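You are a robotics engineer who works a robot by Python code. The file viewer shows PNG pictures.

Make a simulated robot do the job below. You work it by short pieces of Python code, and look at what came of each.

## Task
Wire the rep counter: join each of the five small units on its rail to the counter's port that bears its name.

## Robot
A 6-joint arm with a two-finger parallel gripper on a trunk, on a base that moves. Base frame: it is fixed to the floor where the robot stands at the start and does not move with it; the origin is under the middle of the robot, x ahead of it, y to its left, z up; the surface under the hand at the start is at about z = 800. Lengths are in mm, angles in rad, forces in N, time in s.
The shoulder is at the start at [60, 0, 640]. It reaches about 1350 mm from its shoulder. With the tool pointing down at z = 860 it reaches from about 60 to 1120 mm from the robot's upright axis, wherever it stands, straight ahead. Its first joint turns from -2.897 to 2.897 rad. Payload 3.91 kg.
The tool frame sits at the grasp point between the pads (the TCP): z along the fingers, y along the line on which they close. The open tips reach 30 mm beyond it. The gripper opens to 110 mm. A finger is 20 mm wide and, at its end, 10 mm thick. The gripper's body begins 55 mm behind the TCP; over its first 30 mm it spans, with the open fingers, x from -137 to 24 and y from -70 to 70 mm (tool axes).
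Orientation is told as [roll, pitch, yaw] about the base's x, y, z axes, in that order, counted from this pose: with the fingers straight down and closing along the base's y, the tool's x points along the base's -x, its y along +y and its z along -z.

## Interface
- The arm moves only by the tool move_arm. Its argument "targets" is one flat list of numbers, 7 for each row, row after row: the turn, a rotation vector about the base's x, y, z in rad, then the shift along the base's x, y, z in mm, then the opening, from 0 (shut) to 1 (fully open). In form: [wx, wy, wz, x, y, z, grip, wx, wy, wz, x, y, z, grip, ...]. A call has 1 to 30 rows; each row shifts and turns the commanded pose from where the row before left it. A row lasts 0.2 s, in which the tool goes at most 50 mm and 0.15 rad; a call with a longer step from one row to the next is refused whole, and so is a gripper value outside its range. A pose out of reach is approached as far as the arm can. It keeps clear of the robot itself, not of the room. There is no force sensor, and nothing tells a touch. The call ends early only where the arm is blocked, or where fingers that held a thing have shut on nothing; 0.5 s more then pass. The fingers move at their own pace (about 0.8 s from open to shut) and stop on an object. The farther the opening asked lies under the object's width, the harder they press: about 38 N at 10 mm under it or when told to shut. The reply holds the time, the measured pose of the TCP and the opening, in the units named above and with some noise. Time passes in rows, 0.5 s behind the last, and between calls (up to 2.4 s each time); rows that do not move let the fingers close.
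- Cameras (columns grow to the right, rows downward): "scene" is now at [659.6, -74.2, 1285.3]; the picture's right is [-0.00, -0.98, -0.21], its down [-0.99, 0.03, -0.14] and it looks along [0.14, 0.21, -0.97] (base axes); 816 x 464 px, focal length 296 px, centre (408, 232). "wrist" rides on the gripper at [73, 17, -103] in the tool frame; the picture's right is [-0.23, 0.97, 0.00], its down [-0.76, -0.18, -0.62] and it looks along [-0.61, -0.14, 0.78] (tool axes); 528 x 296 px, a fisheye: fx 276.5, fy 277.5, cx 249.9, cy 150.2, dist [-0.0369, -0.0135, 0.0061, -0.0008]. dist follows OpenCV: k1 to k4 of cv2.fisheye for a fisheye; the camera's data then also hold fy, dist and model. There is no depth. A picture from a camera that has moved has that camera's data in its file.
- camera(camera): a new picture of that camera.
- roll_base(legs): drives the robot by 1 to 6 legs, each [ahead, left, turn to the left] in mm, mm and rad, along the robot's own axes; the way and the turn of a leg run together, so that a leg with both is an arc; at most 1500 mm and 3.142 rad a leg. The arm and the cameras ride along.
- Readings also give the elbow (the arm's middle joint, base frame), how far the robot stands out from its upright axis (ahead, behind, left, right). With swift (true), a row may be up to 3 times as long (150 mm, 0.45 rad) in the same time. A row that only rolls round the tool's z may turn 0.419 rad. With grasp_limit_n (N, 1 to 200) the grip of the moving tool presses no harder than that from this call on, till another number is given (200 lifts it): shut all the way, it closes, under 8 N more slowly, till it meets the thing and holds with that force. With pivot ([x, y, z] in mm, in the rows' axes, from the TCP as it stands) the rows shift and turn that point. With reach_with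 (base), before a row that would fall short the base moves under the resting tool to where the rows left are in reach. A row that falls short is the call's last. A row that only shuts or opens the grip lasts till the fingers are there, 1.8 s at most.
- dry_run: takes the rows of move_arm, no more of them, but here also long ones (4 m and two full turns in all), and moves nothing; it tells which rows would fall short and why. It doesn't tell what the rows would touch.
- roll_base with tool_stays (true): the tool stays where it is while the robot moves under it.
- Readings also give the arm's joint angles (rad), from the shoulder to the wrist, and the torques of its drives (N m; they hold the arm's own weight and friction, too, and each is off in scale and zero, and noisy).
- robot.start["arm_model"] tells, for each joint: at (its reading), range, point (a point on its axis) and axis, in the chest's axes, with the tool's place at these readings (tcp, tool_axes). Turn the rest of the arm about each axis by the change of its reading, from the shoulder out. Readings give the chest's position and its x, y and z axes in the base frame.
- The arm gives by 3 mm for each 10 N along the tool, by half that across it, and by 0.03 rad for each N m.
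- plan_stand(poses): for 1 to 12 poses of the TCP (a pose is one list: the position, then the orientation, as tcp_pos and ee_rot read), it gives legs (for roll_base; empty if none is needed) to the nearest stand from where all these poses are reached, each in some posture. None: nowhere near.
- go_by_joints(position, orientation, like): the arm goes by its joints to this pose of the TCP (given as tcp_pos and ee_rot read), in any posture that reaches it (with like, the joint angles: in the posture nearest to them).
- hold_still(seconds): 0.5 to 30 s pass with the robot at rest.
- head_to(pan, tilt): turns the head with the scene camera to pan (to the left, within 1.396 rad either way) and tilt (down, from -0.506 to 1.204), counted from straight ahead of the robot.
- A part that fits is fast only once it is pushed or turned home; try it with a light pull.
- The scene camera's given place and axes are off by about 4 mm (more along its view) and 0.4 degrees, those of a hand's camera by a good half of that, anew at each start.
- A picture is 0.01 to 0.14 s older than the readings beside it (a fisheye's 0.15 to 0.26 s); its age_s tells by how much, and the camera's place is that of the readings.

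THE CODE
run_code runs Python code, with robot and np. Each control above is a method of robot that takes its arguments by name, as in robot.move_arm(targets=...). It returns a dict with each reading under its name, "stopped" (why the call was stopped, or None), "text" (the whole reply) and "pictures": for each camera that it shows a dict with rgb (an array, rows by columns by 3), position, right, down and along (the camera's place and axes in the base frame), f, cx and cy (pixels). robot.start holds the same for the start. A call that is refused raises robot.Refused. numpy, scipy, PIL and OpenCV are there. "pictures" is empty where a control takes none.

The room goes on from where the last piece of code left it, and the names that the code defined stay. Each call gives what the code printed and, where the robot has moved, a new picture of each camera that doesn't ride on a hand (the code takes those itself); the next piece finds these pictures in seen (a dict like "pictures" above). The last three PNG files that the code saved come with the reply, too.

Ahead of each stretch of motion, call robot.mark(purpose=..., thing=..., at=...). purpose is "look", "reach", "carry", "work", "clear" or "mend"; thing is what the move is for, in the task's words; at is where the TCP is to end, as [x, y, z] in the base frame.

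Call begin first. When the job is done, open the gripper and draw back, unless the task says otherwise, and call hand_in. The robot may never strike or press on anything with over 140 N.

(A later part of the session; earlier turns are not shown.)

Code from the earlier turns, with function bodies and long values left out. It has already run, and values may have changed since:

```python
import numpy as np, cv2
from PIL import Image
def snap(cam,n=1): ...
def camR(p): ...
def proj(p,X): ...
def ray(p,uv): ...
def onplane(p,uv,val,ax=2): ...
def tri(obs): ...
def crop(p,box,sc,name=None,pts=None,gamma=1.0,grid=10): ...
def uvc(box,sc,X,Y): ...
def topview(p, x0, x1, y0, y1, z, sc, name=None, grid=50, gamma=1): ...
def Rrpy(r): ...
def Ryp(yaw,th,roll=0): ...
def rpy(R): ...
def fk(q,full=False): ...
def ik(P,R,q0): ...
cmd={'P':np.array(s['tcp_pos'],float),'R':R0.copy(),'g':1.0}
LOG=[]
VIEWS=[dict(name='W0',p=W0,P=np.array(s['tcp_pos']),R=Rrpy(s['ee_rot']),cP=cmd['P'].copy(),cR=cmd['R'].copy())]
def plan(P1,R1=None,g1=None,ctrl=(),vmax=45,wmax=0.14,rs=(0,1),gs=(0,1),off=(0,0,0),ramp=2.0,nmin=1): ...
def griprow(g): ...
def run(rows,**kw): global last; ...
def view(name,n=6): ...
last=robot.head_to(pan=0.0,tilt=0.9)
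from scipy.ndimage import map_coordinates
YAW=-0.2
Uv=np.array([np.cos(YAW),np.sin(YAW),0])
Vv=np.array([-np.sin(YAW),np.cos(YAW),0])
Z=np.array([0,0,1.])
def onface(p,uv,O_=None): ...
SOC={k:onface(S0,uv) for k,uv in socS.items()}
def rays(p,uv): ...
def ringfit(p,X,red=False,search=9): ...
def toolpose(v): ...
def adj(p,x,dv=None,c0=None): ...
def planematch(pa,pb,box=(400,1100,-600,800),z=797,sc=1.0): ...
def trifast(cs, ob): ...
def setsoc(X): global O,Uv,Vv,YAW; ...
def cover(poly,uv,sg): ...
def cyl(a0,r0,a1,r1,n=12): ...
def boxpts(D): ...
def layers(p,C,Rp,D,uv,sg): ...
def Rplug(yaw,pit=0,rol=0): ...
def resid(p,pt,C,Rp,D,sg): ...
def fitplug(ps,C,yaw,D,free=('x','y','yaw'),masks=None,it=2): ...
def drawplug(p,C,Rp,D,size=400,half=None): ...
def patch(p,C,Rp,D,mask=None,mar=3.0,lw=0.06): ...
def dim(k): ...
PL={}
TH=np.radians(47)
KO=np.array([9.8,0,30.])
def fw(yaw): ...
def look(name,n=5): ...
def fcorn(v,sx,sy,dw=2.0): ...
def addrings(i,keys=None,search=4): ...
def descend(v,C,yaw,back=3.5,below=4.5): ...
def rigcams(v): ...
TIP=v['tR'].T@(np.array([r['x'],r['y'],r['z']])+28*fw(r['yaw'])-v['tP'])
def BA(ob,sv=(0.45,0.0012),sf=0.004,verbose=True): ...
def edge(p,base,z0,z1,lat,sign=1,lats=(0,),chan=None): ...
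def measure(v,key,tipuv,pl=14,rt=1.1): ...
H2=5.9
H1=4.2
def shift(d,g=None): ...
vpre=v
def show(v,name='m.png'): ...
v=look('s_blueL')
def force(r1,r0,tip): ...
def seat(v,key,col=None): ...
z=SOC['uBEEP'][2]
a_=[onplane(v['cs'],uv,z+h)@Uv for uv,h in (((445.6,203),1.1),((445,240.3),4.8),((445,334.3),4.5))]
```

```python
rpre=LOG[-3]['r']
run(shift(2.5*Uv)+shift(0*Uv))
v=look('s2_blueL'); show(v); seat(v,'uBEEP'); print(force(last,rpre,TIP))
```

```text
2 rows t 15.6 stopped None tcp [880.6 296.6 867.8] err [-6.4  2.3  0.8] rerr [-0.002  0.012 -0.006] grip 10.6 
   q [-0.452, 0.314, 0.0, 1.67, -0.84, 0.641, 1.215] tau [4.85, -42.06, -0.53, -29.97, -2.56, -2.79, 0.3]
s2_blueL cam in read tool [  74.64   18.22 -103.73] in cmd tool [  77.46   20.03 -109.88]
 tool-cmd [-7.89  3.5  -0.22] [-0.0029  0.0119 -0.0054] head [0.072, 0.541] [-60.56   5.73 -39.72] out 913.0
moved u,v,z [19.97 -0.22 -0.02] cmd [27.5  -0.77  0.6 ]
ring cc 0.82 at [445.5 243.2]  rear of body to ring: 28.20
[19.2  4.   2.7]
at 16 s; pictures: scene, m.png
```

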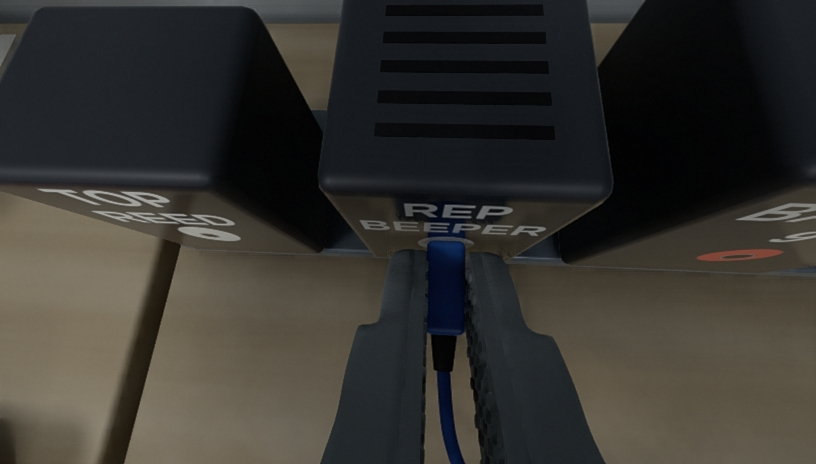

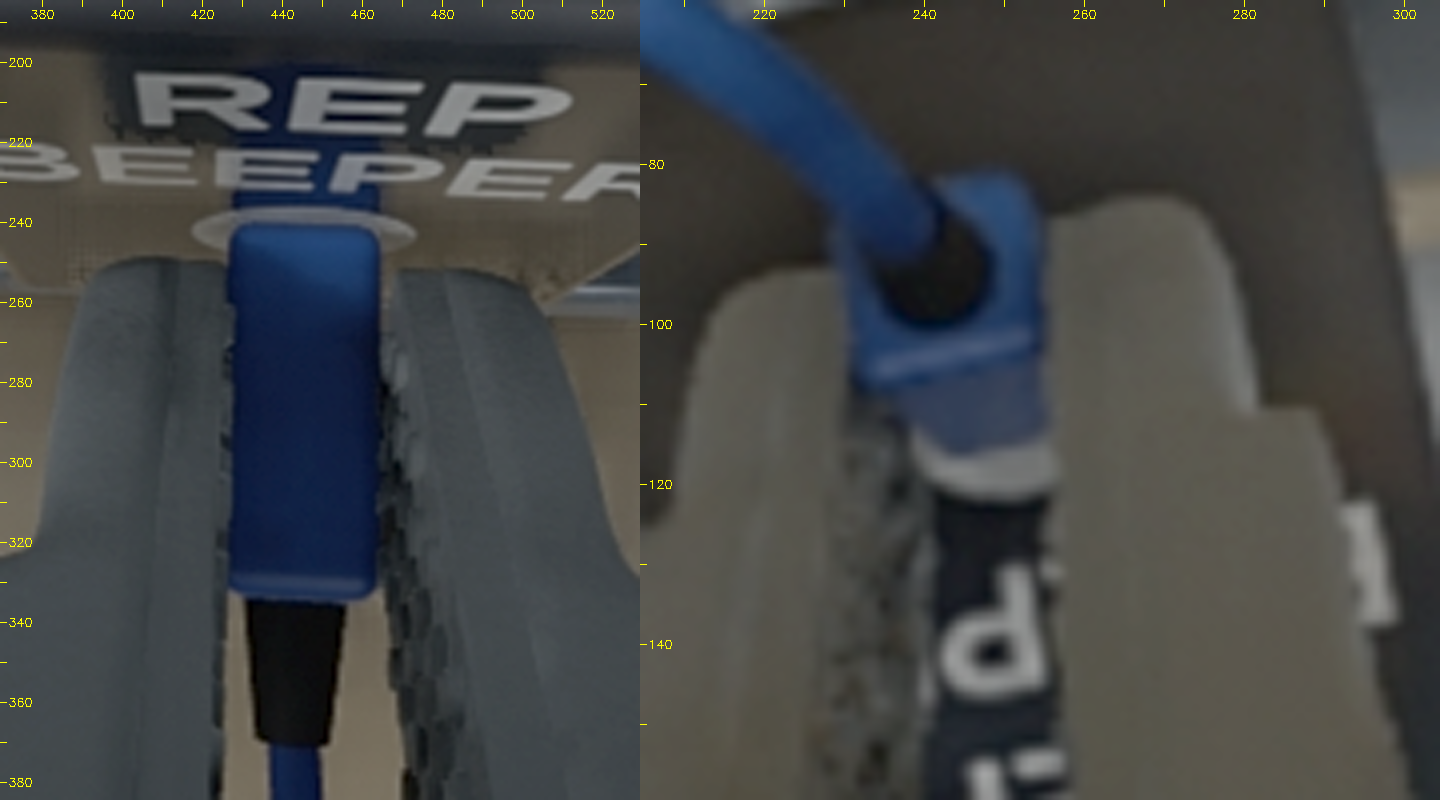

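```python
run(shift(-5*Uv)+shift(-3*Uv)+shift(0*Uv))
v=look('t_blueL'); show(v); seat(v,'uBEEP'); print(force(last,rpre,TIP))
```

```text
3 rows t 16.3 stopped None tcp [880.2 296.4 867.2] err [1.1 0.5 0.2] rerr [ 0.    -0.003 -0.001] grip 10.6 
   q [-0.454, 0.309, 0.0, 1.682, -0.866, 0.627, 1.241] tau [-0.86, -42.71, -0.45, -20.85, -0.14, -0.16, 0.08]
t_blueL cam in read tool [  74.44   17.28 -102.89] in cmd tool [  73.92   18.08 -102.12]
 tool-cmd [ 0.01  0.37 -1.38] [-0.0011 -0.0017 -0.0024] head [0.072, 0.541] [-60.46   7.   -40.67] out 910.0
moved u,v,z [20.34 -1.69 -1.18] cmd [19.5  -0.77  0.6 ]
ring cc 0.82 at [445.  243.1]  rear of body to ring: 28.22
[-2.7 -0.7 -1.5]
at 16 s; pictures: scene, m.png
```

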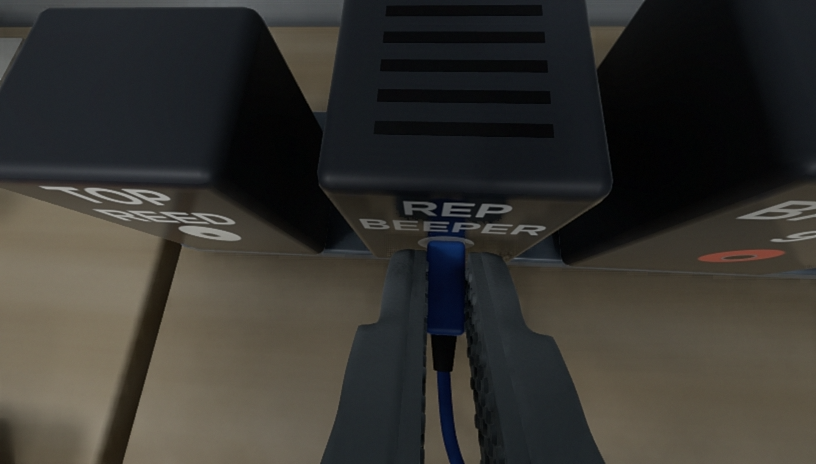

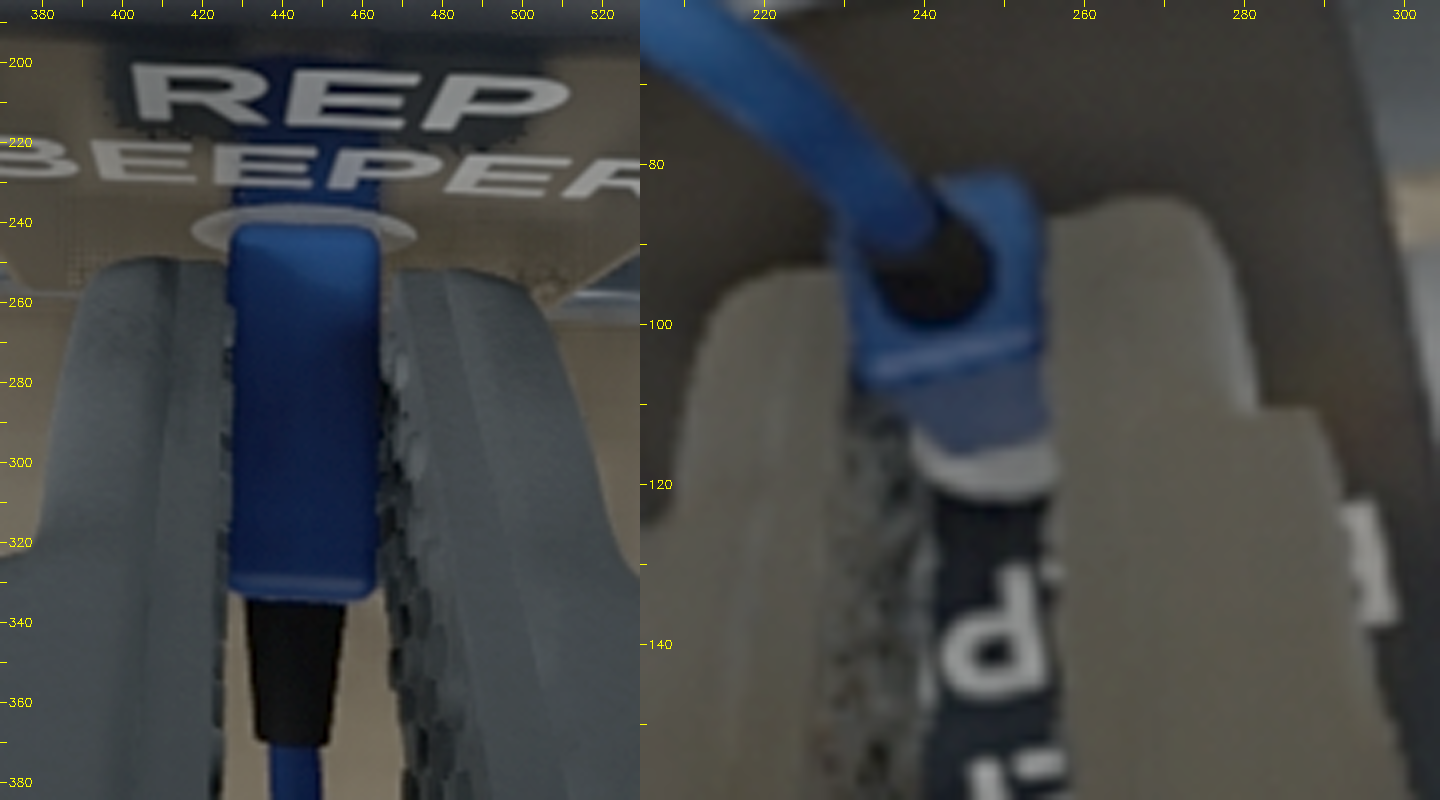

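```python
def tohover(k,thing,op=30,done=None,c2=None,hz=826,backh=14):
    C,yaw=PL[k]; Kh=C-backh*fw(yaw); Kh[2]=hz
    robot.mark(purpose='clear',thing=done,at=list(cmd['P']-25*Uv+35*Z))
    r1=griprow(op/110)
    K0=cmd['P']+cmd['R']@KO
    rows=plan(Kh,Ryp(yaw,TH),ctrl=[K0-70*Uv+90*Z,K0-90*Uv+70*Z]+([Kh-25*fw(yaw)+110*Z] if c2 is None else [np.array(c) for c in c2]),off=KO,rs=(.1,.93),ramp=2.5)
    run(r1)
    robot.mark(purpose='reach',thing=thing,at=list(C-3.5*fw(yaw)-[0,0,4.5]-Ryp(yaw,TH)@KO))
    run(rows)
    return look('h_'+k)
def fithover(v,k,C0=None,yaw0=None):
    C,yaw=PL[k]; C=np.r_[C[:2],804.5] if C0 is None else C0; yaw=yaw if yaw0 is None else yaw0
    r=fitplug([v['cs'],v['cp']],C,yaw,dim(k),free=('x','y','z','yaw'),it=3); C=np.array([r['x'],r['y'],r['z']])
    print(k,'was',PL[k][0].round(1),round(PL[k][1],3),'now',C.round(2),round(r['yaw'],3),'rms',round(r['rms'],2)); PL[k]=(C,r['yaw'])
    Image.fromarray(np.hstack([drawplug(p,C,Rplug(r['yaw']),r,444) for p in (v['cs'],v['cp'])]+[cv2.resize(v['cp']['rgb'],(792,444))[::-1,::-1]])).save('m.png')
v=tohover('blueR','blue lead, right plug',done='blue lead, left plug',c2=[(680,-190,930)])
fithover(v,'blueR')
```

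```text
1 rows t 16.9 stopped None tcp [878.8 297.5 868. ] err [176.1 532.6  14.4] rerr [0.001 0.005 1.567] grip 30.0 
   q [-0.454, 0.307, 0.0, 1.679, -0.852, 0.632, 1.225] tau [-0.8, -44.97, -0.51, -21.92, -0.67, -0.4, 0.27]
17 rows t 21.5 stopped None tcp [ 701.6 -234.5  853.1] err [-1.1  0.6 -0.5] rerr [-0.002 -0.002 -0.002] grip 30.0 
   q [0.129, 0.206, 0.0, 1.848, -0.862, 1.292, 1.986] tau [-1.56, -37.39, -0.01, -20.35, -1.1, 0.45, 0.3]
h_blueR cam in read tool [  72.79   17.49 -103.23] in cmd tool [  73.52   16.56 -102.99]
 tool-cmd [-1.18  0.72 -0.72] [-0.001  -0.0025 -0.004 ] head [0.072, 0.541] [-60.25   6.3  -39.9 ] out 793.0
blueR was [ 696.9 -263.7  805.9] -1.769 now [ 700.75 -246.92  810.21] -1.727 rms 4.7
at 22 s; pictures: scene, m.png
```

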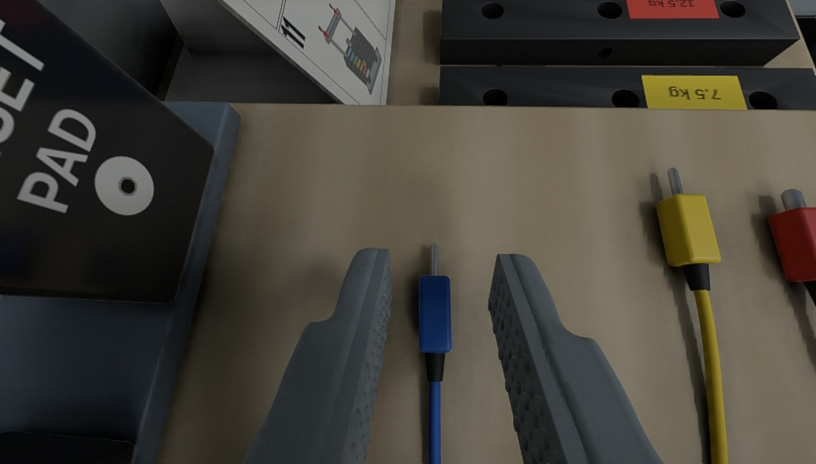

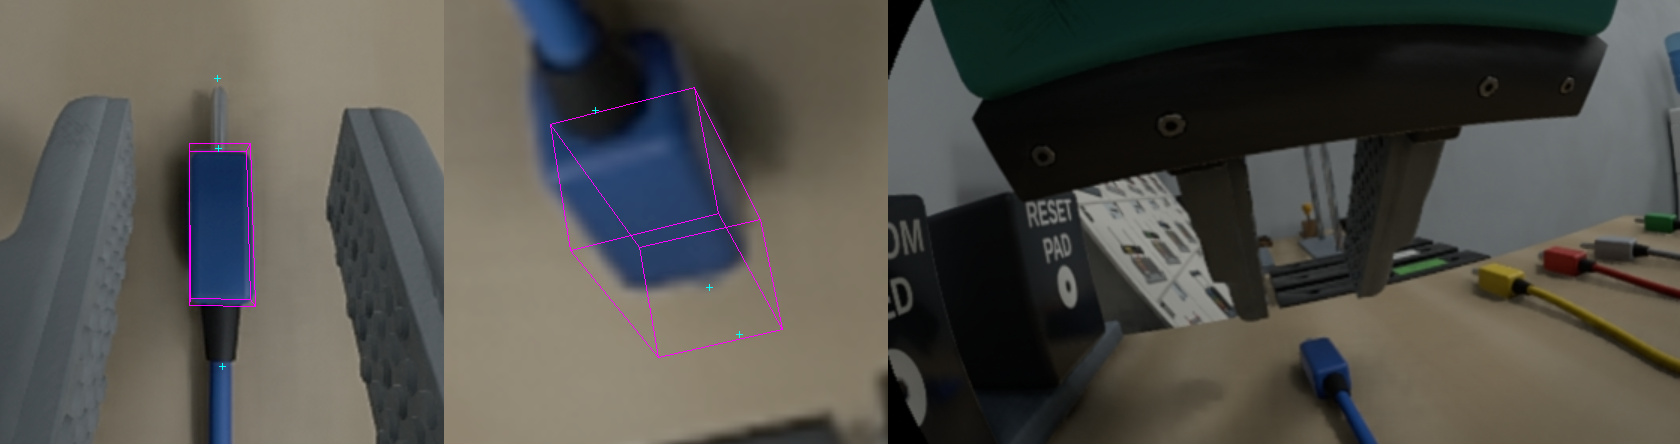

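```python
fithover(v,'blueR'); addrings(len(VIEWS)-1,['uRES','uBOT'])
for k in ('yelR','redR'):
    r=fitplug([v['cs'],v['cp']],np.r_[PL[k][0][:2],805],PL[k][1],dim(k),free=('x','y','z','yaw')); print(k,[round(float(r[a_]),3) for a_ in ('x','y','z','yaw','rms')])
pts=[fcorn(v,sx,sy) for sx in(-1,1) for sy in (-1,1)]
Image.fromarray(np.hstack([crop(v['cs'],(370,225,520,325),5,pts=proj(v['cs'],pts)),crop(v['cp'],(170,40,320,140),5,pts=proj(v['cp'],pts))])).save('a.png')
```

```text
blueR was [ 700.7 -246.9  810.2] -1.727 now [ 700.41 -246.33  804.04] -1.714 rms 3.98
11 p uRES [407.64 104.62] [-0.2 -1.7] 9.35 2.33 0.08 0.9
11 s uRES [126.71 185.63] [ 0.2 -0.8] 9.07 2.52 0.07 0.87
yelR [593.722, -263.047, 803.721, -1.748, 2.94]
redR [551.236, -249.808, 804.538, -1.773, 2.342]
at 22 s; pictures: m.png, a.png
```

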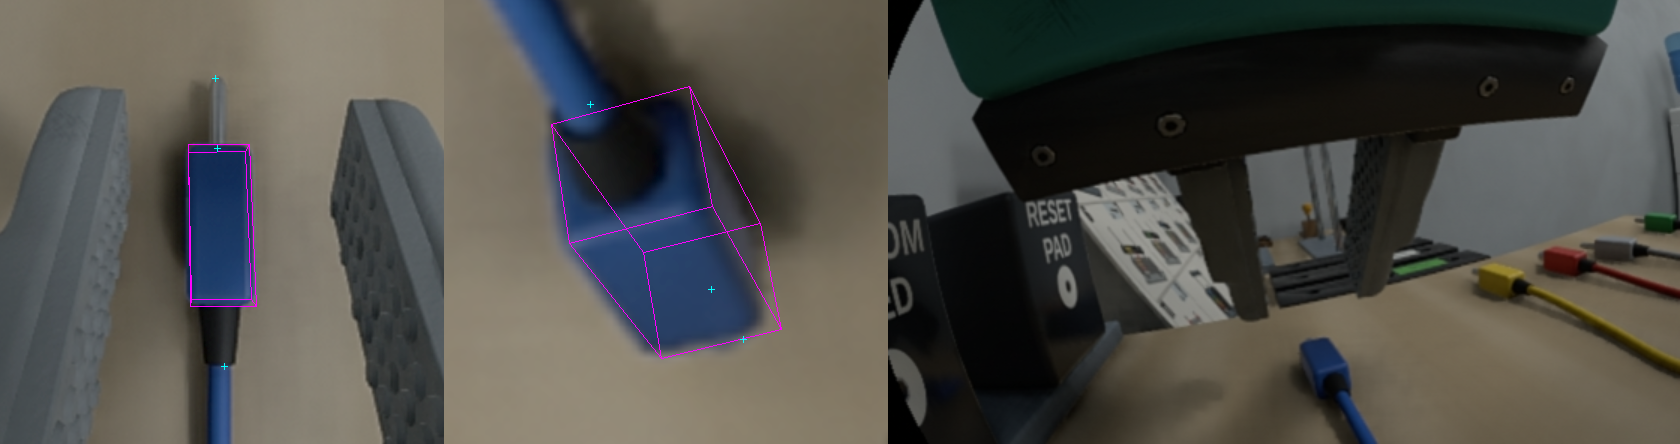

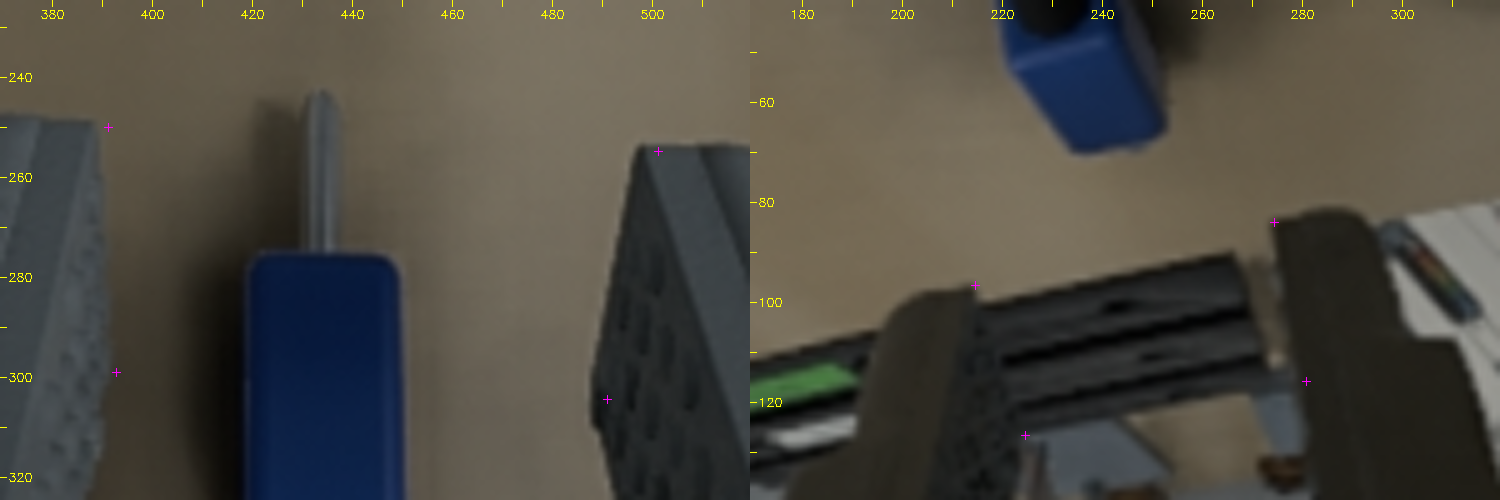

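```python
PL['yelR']=(np.array([593.7,-263,804.]),-1.748); PL['redR']=(np.array([551.2,-249.8,804.]),-1.773)
SOC['uRES'][2]-=1.2
TH=np.radians(48); EM=np.array([-0.9,0.7,-0.5])
def grasp(v,k,back=3.8,below=5.0,op=None):
    global TIP
    C,yaw=PL[k]; e=v['tP']-v['cP']; e=EM+(e-EM)*[.5,.5,.8]
    K=C-back*fw(yaw)-[0,0,below]-e; print('K cmd',K.round(2))
    K0=cmd['P']+cmd['R']@KO
    rows=plan(K,Ryp(yaw,TH),op,ctrl=[np.r_[K[:2],K[2]+.6*(K0[2]-K[2])]],off=KO,vmax=13,ramp=1.5,rs=(0,.65),gs=(0,.4))
    rows+=shift([0,0,0])+griprow(0)
    r=run(rows)
    TIP=KO+Ryp(0,TH).T@np.array([back+14+dim(k)['pl'],0,below])
    assert 9<r['grip_width']<13,'bad grip'
def carry(key,thing,ctrl=None,rs=(.05,.75),vmax=38):
    global vpre,rpre
    robot.mark(purpose='carry',thing=thing,at=list(SOC[key]-6*Uv-Ryp(YAW,TH)@TIP))
    T0=cmd['P']+cmd['R']@TIP; T1=SOC[key]-6*Uv-EM
    rows=plan(T1,Ryp(YAW,TH),ctrl=ctrl or [T0+[0,0,90],T1-90*Uv+[0,0,15]],off=TIP,rs=rs,vmax=vmax,ramp=2.5)+shift([0,0,0])
    rpre=run(rows); vpre=look('p_'+key)
    Image.fromarray(np.hstack([crop(vpre['cs'],(400,165,490,265),8,gamma=.7),np.vstack([cv2.resize(vpre['cp']['rgb'],(960,540))[::-1,::-1],np.zeros((260,960,3),np.uint8)])])).save('m.png')
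    return vpre
grasp(v,'blueR')
v=carry('BEEP','blue lead, right plug to BEEPER port')
```

```text
K cmd [ 701.99 -243.28  799.72]
6 rows t 23.3 stopped None tcp [ 703.8 -228.   826.8] err [-0.4 -0.3 -0.3] rerr [-0.003  0.002 -0.003] grip 10.9 
   q [0.113, 0.216, 0.0, 1.894, -0.904, 1.241, 2.011] tau [-1.06, -36.77, -0.37, -19.02, -1.0, 0.39, 0.21]
17 rows t 27.5 stopped None tcp [800.8  15.9 867.5] err [-0.7  0.5  0. ] rerr [-0.     0.002 -0.004] grip 10.9 
   q [-0.08, 0.068, 0.0, 1.998, -0.703, 0.332, 0.871] tau [-0.9, -30.52, -0.02, -21.84, -0.36, -0.88, 0.26]
p_BEEP cam in read tool [  73.62   16.75 -104.16] in cmd tool [  73.89   17.6  -104.8 ]
 tool-cmd [-2.13  0.03 -0.01] [-0.0033  0.0028 -0.0044] head [0.072, 0.541] [-60.15   7.48 -39.26] out 831.0
at 28 s; pictures: scene, m.png
```

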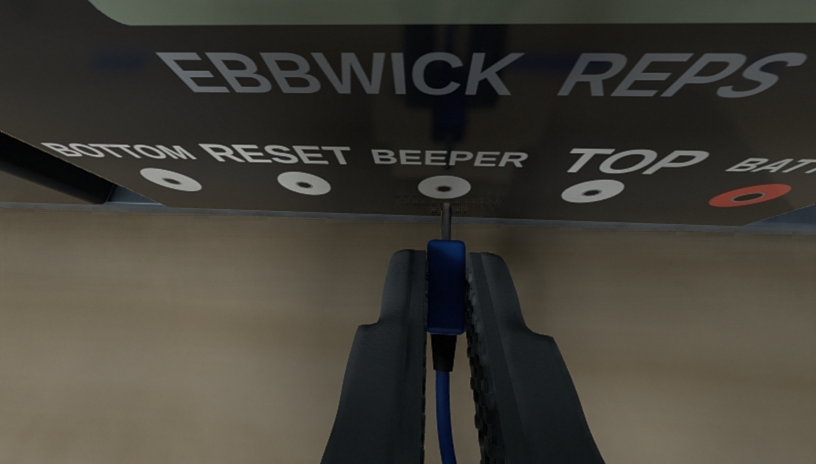

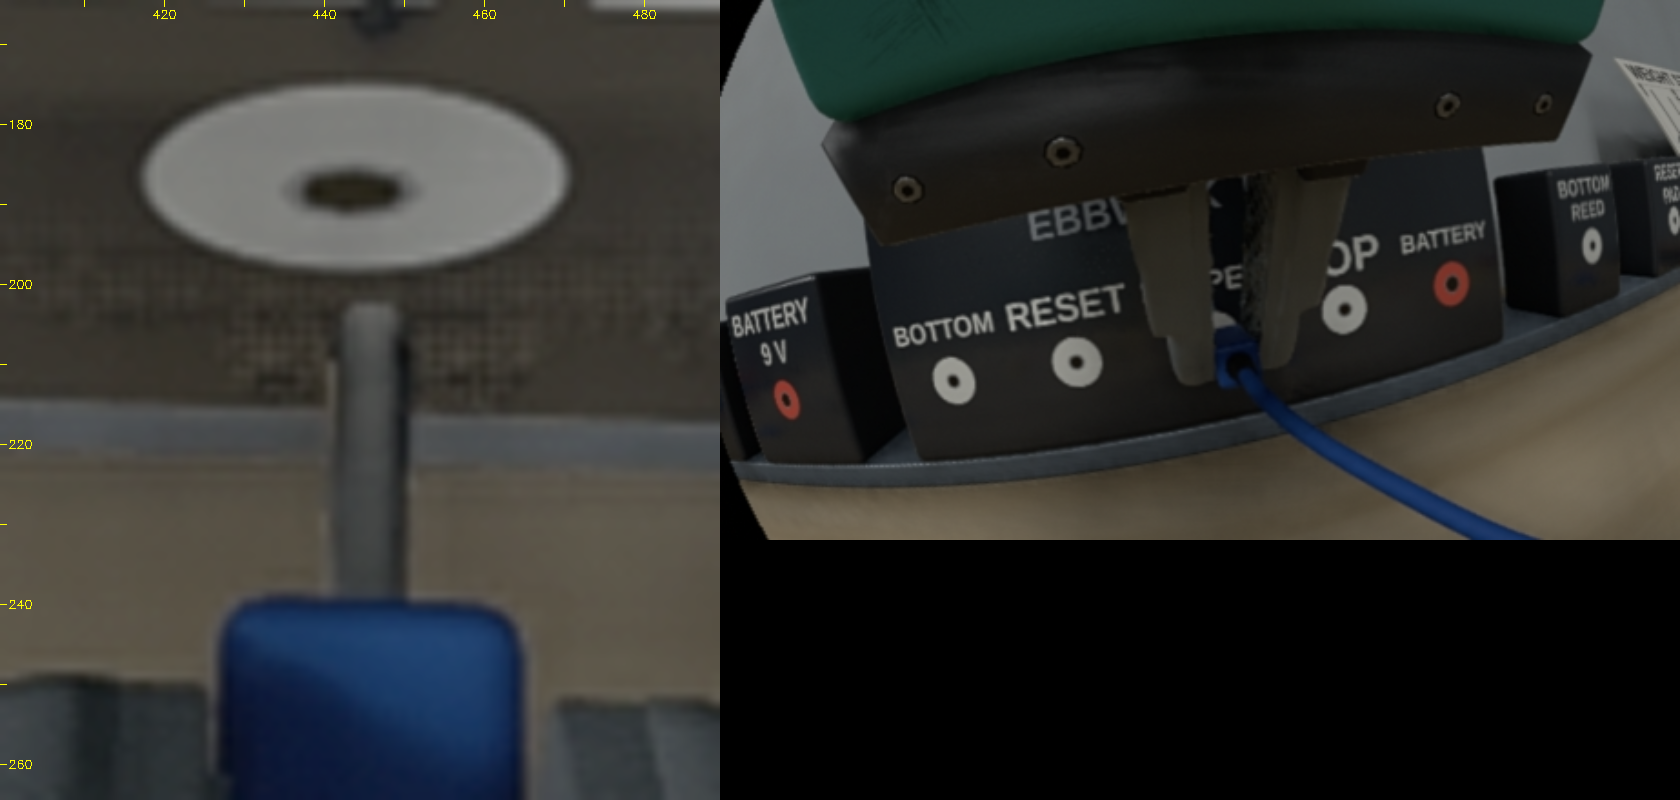

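```python
m=measure(v,'BEEP',(446.0,202.0))
addrings(len(VIEWS)-1)
```

```text
ring [443.7 187.6] rel 0.09 shift [-0.1   0.58  0.  ] z3 -1.90 (6) front 2.29 (64) rear 2.19 (20)
gap 6.75 lateral -0.61 dz 2.35 pitch 0.004
12 p uBAT [490.89  76.23] [ 0.3 -1.1] 9.26 3.11 0.04 0.9
12 p BOT [398.96  86.58] [-0.1 -1. ] 9.23 2.5 0.03 0.92
12 p RES [331.34  96.85] [-0.4 -1. ] 9.19 2.5 0.04 0.9
12 p TOP [183.82 125.81] [-1.4 -0.9] 9.21 2.48 0.05 0.9
12 p BAT [124.86 139.84] [-2.  -0.9] 9.2 3.31 0.03 0.9
12 p uBOT [ 47.63 160.77] [-3.6  0.9] 9.33 2.39 0.04 0.91
12 s RES [304.08 183.75] [ 0.4 -0.3] 9.16 2.39 0.1 0.86
12 s BEEP [443.73 187.59] [ 0.5 -0.5] 9.16 2.43 0.09 0.87
12 s TOP [590.94 191.66] [ 0.7 -0.3] 9.17 2.33 0.09 0.88
at 28 s; pictures: m.png
```

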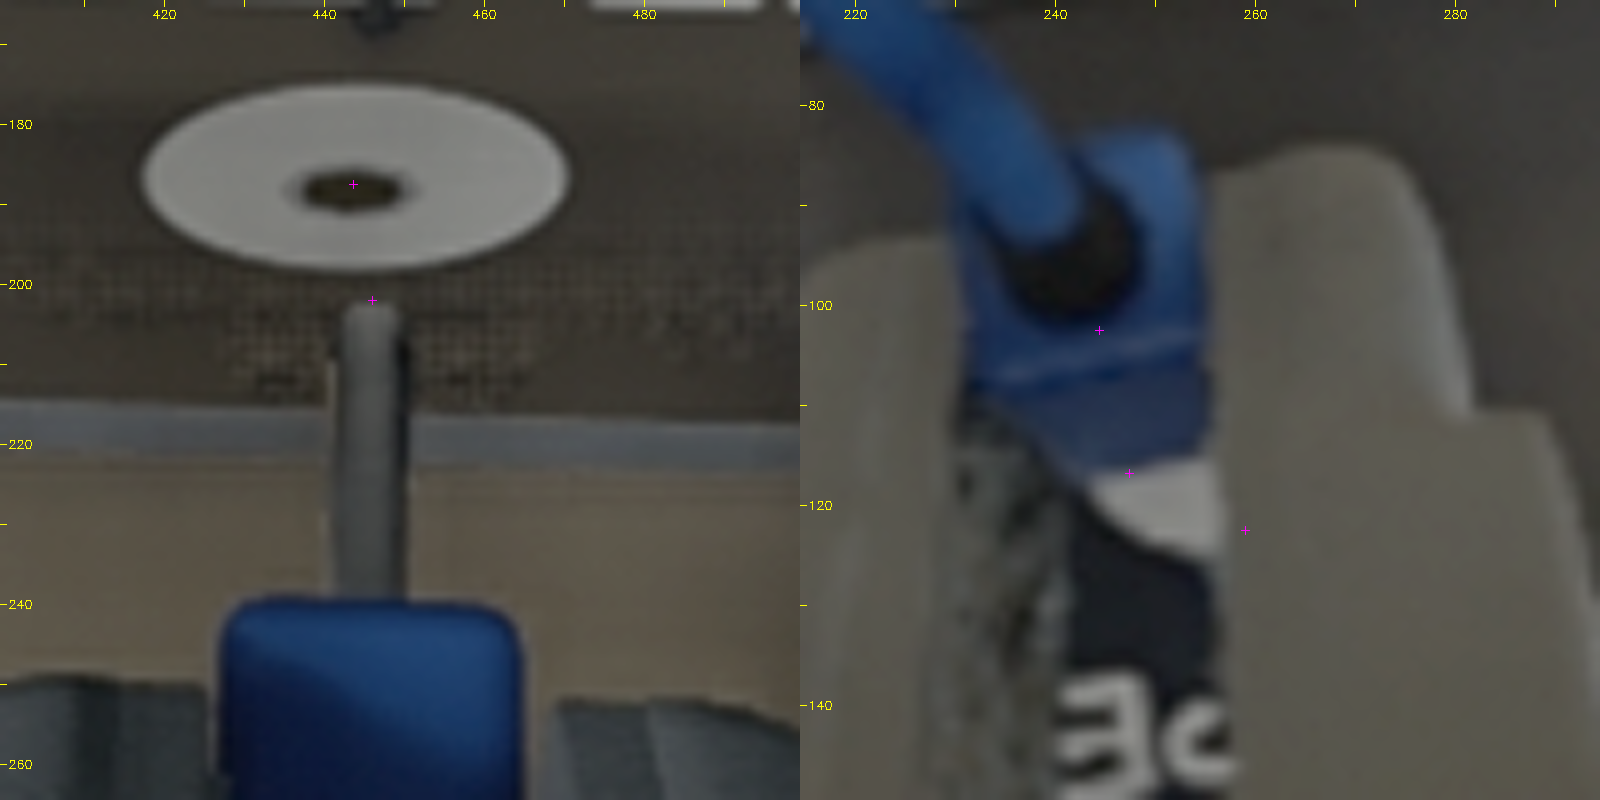

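```python
def measure(v,key,tipuv,pl=14,rt=1.1):
    sc,w=v['cs'],v['cp']; S=SOC[key]; red='BAT' in key
    rf=ringfit(sc,S,red,3); Ss=onplane(sc,rf['uv'],S[2])
    nb=[]
    for k in SOC:
        if k!=key and abs((SOC[k]-S)@Vv)<115:
            r=ringfit(w,SOC[k],'BAT' in k,3)
            if r and r['cc']>.85 and r['rel']<.08: nb.append((k,r['d'].round(2)))
    dz=0
    for it in range(3):
        T=onplane(sc,tipuv,S[2]+dz+rt); du=(T-Ss)@Uv; dv=(T-Ss)@Vv
        Sw=S+((v['tP']+v['tR']@TIP-S)@Vv-dv)*Vv   # the plug is centred in the hand
        e3=[edge(w,Sw,4.5,12,Vv,-1,(l,),(1,0,0) if red else None) for l in (-4,-3.5,-3)]
        z3=np.median([e[0]-np.sqrt(9.05**2-l*l) for e,l in zip(e3,(-4,-3.5,-3))]); g3=min(e[1] for e in e3)
        h=dz*.7; B=Sw+dv*Vv+[0,0,z3+h]
        z2,g2=edge(w,B+(du-pl-1)*Uv,3.3,8.5,Vv,1,(-3.3,-2.8,-2.3),(1,0,0) if red or 'blue' in cur else (0,0,1) if 'yel' in cur else (.5,0,.5)); z1,g1=edge(w,B+(du-pl-28)*Uv,2,6,Vv,1,(-.5,0,.5))
        a2=z2+h-H2; a1=z1+h-H1; pit=(a2-a1)/27; dz=a2+np.clip(pit,-.05,.05)*(pl+1)
    print('ring',rf['uv'].round(1),'rel',round(rf['rel'],2),'shift',(Ss-S).round(2),'wrist lat %.2f'%((Sw-S)@Vv),'z3 %.2f (%.0f) front %.2f (%.0f) rear %.2f (%.0f)'%(z3,g3,a2,g2,a1,g1),nb)
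    print('gap %.2f lateral %.2f dz %.2f pitch %.3f'%(-du,dv,dz,pit))
    a=crop(sc,(400,165,500,265),8,pts=[rf['uv'],tipuv],gamma=.7)
    b=crop(w,(215,70,295,150),10,pts=proj(w,[Sw-3.5*Vv+[0,0,z3+8.35],B+(du-pl-1)*Uv-2.8*Vv+[0,0,z2],B+(du-pl-28)*Uv+[0,0,z1]]),gamma=.6)
    Image.fromarray(np.hstack([a,b])).save('m.png')
    return du,dv,dz,pit
cur='blueR'
m=measure(v,'BEEP',(446.0,202.0))
```

```text
ring [443.7 187.6] rel 0.09 shift [-0.1   0.58  0.  ] wrist lat -0.48 z3 -0.44 (46) front 0.69 (63) rear 0.49 (19) [('BOT', array([-0.13, -1.04])), ('RES', array([-0.37, -1.01])), ('TOP', array([-1.44, -0.91])), ('BAT', array([-1.97, -0.86]))]
gap 6.16 lateral -0.72 dz 0.80 pitch 0.007
at 28 s; pictures: m.png
```

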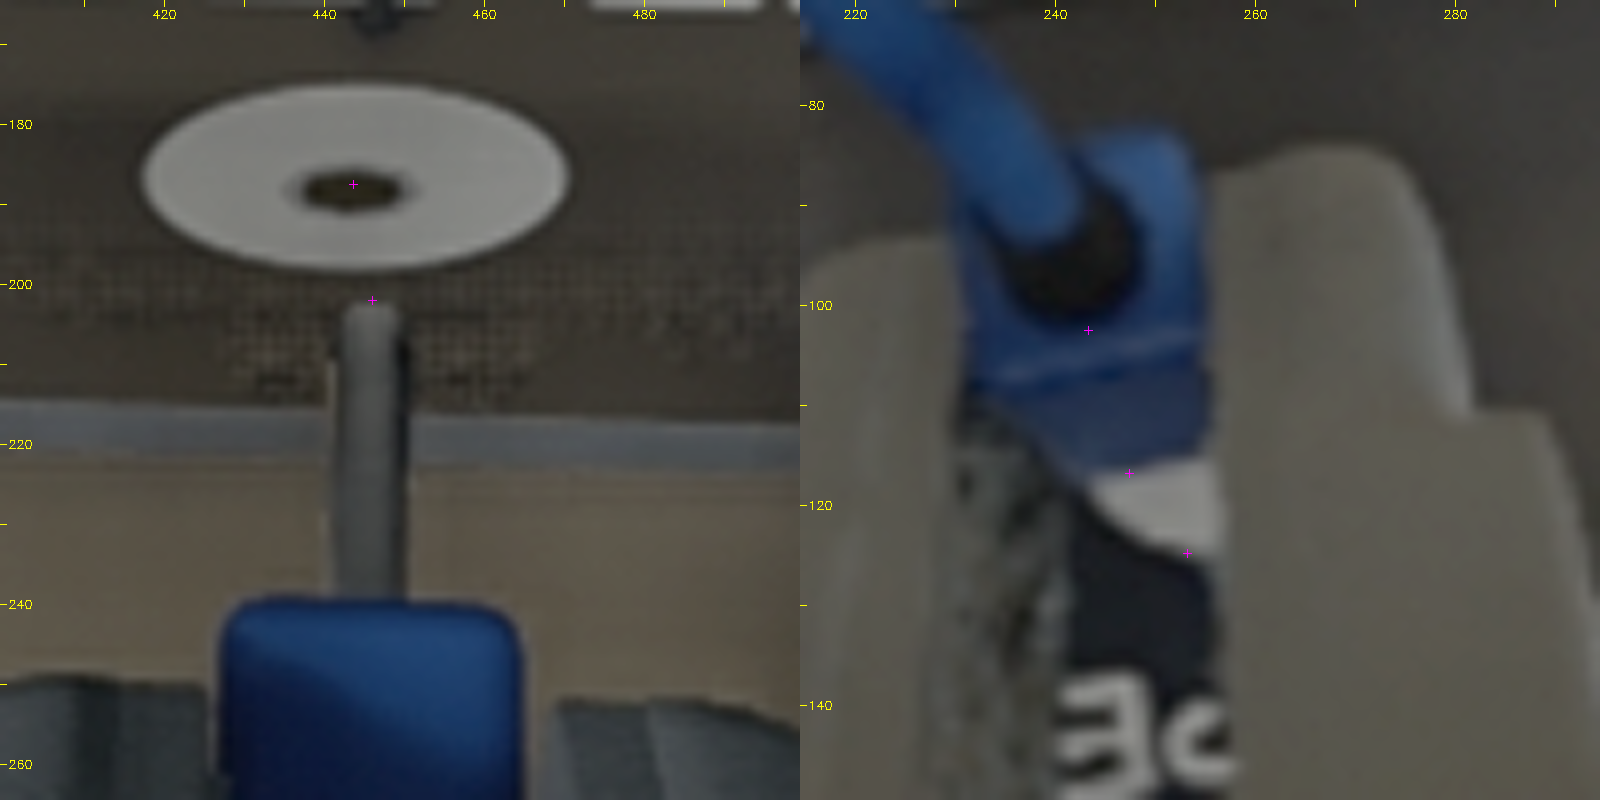

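```python
def insert(key,thing,du,dv,dz,pl=14,over=6.0):
    global v
    robot.mark(purpose='work',thing=thing,at=list(cmd['P']+(pl-du)*Uv))
    a=-du+5.5
    run(shift(2*Uv-dv*Vv-dz*Z)+shift((a-2)/3*Uv)+shift((a-2)/3*Uv)+shift((a-2)/3*Uv))
    F=force(last,rpre,TIP); print('entry force',F)
    if F[0]>6.5:
        v=look('i_'+key); show(v); print('NOT pressed'); return False
    b=pl-5.5+over
    run(shift(.3*b*Uv)+shift(.3*b*Uv)+shift(.25*b*Uv)+shift(.15*b*Uv)+shift(0*Uv))
    v=look('s_'+key); show(v); seat(v,key); print('force',force(last,rpre,TIP)); return True
def pull(key,d=7.3):
    global v
    run(shift(-.6*d*Uv)+shift(-.4*d*Uv)+shift(0*Uv))
    v=look('t_'+key); show(v,'t.png'); seat(v,key); print('force',force(last,rpre,TIP))
insert('BEEP','blue lead, right plug into BEEPER port',-6.2,-0.7,1.0)
```

```text
4 rows t 28.8 stopped None tcp [810.5  15.1 867.4] err [-2.6  1.4  0.9] rerr [ 0.     0.007 -0.002] grip 10.9 
   q [-0.075, 0.087, 0.0, 1.977, -0.679, 0.333, 0.843] tau [0.43, -31.57, -0.41, -24.53, -0.72, -1.3, 0.31]
entry force [ 3.4 -1.2  2.3]
5 rows t 29.8 stopped None tcp [820.   13.  867.8] err [-7.3  2.2  1.3] rerr [ 0.     0.015 -0.004] grip 10.9 
   q [-0.072, 0.105, 0.0, 1.955, -0.648, 0.342, 0.81] tau [1.88, -30.63, -0.54, -30.97, -1.3, -3.5, 0.39]
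s_BEEP cam in read tool [  74.22   17.53 -102.45] in cmd tool [  76.77   18.76 -109.95]
 tool-cmd [-7.71  2.44 -0.31] [-0.0013  0.0156 -0.0036] head [0.072, 0.541] [-60.76   6.34 -39.27] out 853.0
moved u,v,z [20.25  1.94 -1.3 ] cmd [26.2  0.7 -1. ]
ring cc 0.86 at [445.9 242.6]  rear of body to ring: 27.88
force [17.7  0.2  4.2]
at 30 s; pictures: scene, m.png
```

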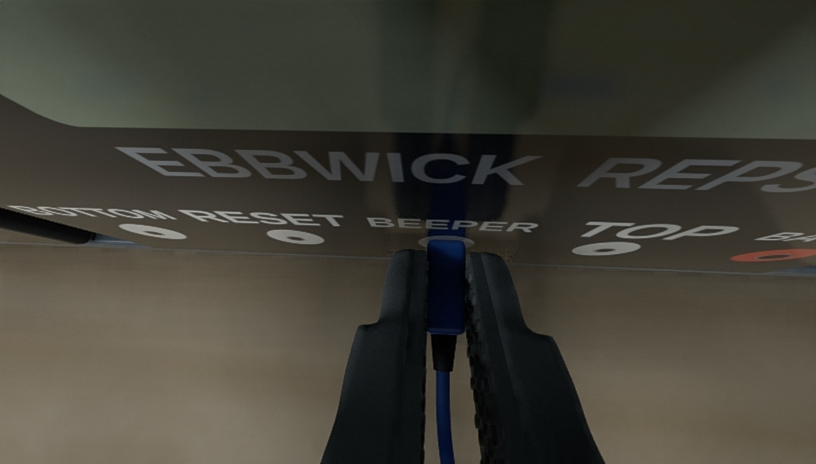

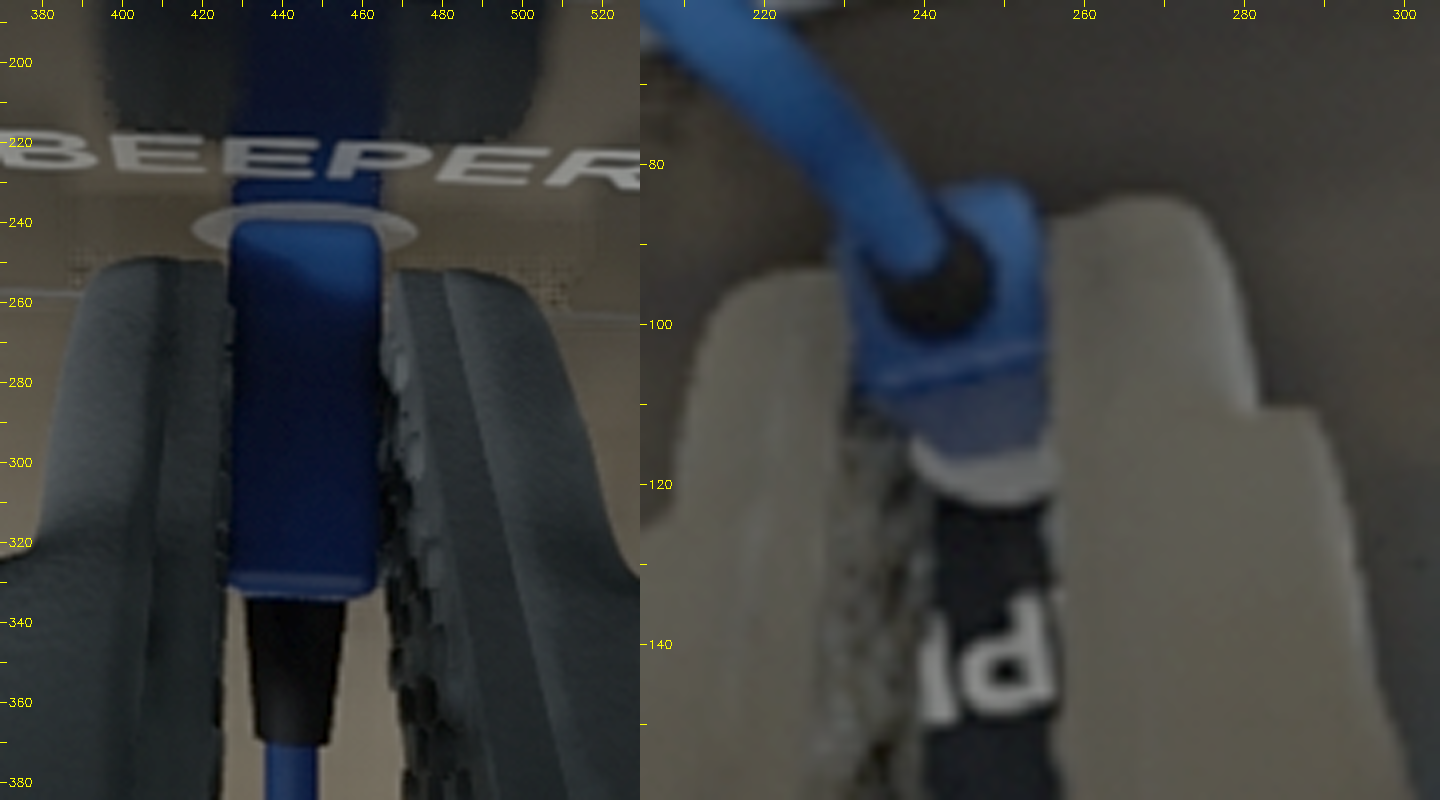

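```python
pull('BEEP',7.4)
```

```text
3 rows t 30.5 stopped None tcp [819.8  12.9 867.4] err [-0.2  0.6  0.9] rerr [0.001 0.003 0.001] grip 10.9 
   q [-0.072, 0.099, 0.0, 1.963, -0.674, 0.328, 0.834] tau [0.9, -33.11, 0.21, -22.26, -0.2, -0.54, 0.11]
t_BEEP cam in read tool [  73.34   18.37 -101.71] in cmd tool [  72.61   18.8  -102.79]
 tool-cmd [ 0.47  0.98 -0.7 ] [-0.0019  0.0048 -0.0024] head [0.072, 0.541] [-59.98   6.03 -40.06] out 851.0
moved u,v,z [21.15  2.16 -1.69] cmd [18.8  0.7 -1. ]
ring cc 0.86 at [445.3 242.6]  rear of body to ring: 27.92
force [-2.6 -2.   2. ]
at 31 s; pictures: scene, t.png
```

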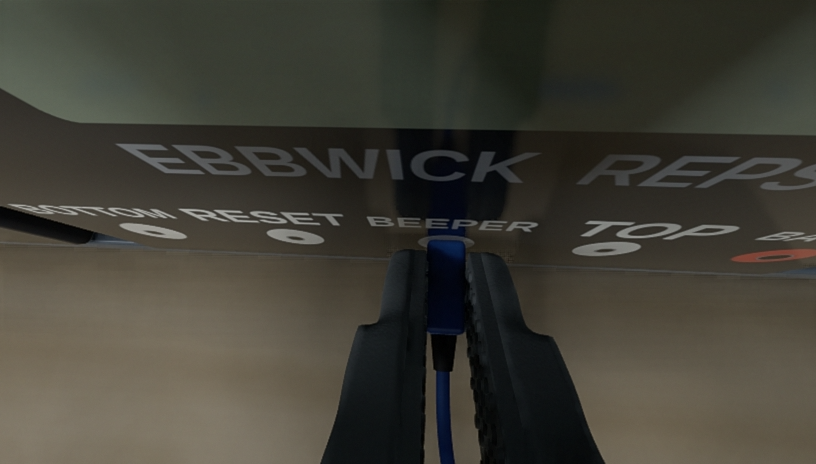

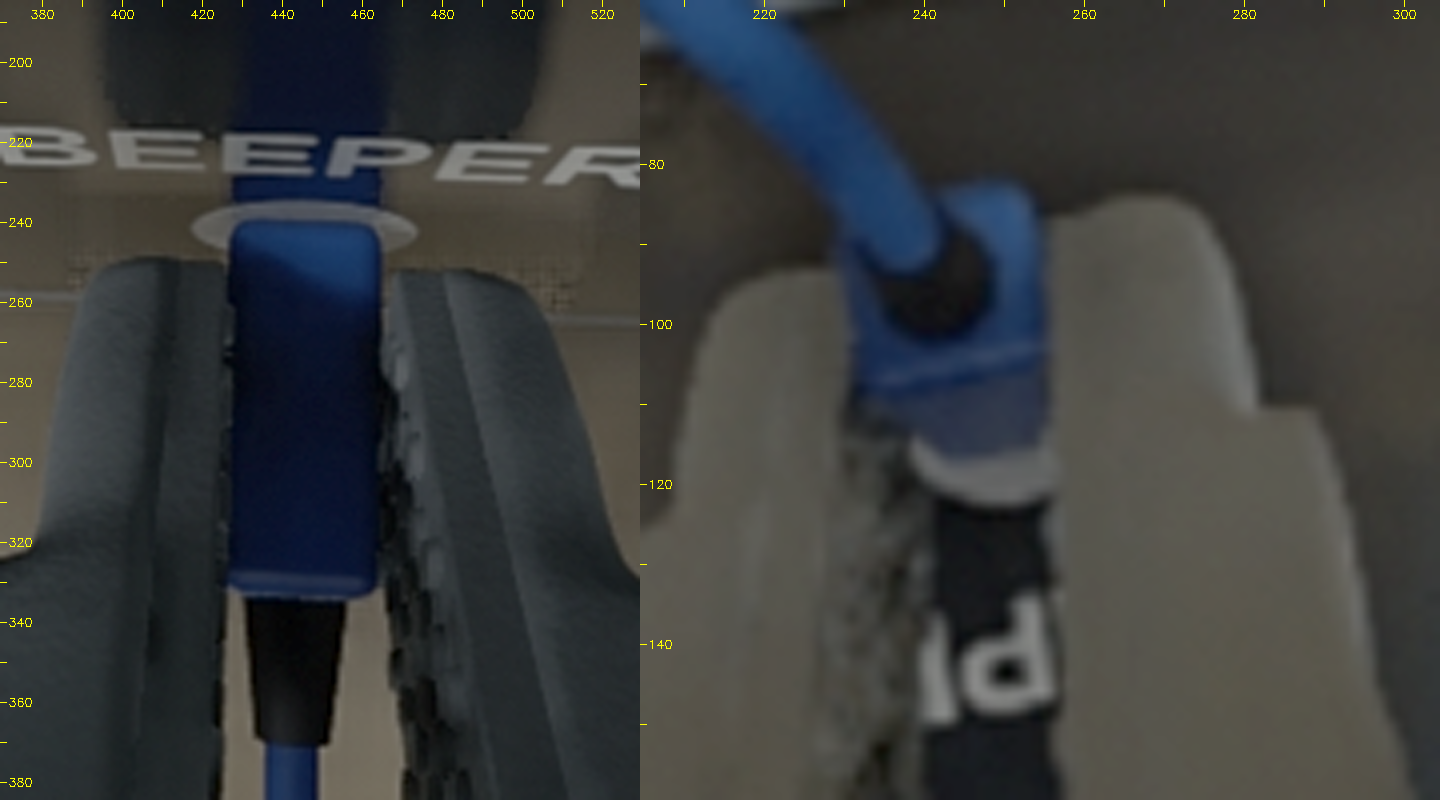

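```python
def withdraw(K1,yaw,done,op=30):
    robot.mark(purpose='clear',thing=done,at=list(np.array(K1)-Ryp(yaw,TH)@KO))
    K0=cmd['P']+cmd['R']@KO
    rows=griprow(op/110)+plan(K1,Ryp(yaw,TH),ctrl=[K0-65*Uv+70*Z],off=KO,rs=(.22,1),ramp=2.)
    run(rows); v=look('mid')
    topview(v['cs'],380,1000,-400,480,803,1.6,'top.png',gamma=.8)
    return v
v=withdraw((735,165,915),0.55,'blue lead, right plug')
crop(v['cp'],(0,0,528,296),2,'a.png',grid=20)
```

```text
10 rows t 33.3 stopped None tcp [721.3 156.5 943.6] err [-0.3 -0.3  1.2] rerr [ 0.001  0.001 -0.003] grip 29.9 
   q [-0.145, -0.068, 0.0, 2.002, 0.656, 0.501, -0.873] tau [-0.54, -22.48, -0.28, -22.76, 0.24, -0.85, 0.33]
mid cam in read tool [  71.95   17.84 -102.  ] in cmd tool [  71.16   18.05 -103.16]
 tool-cmd [0.66 0.86 0.98] [-0.0005  0.0009 -0.0021] head [0.072, 0.541] [-58.67   6.43 -40.31] out 759.0
at 33 s; pictures: scene, top.png, a.png
```

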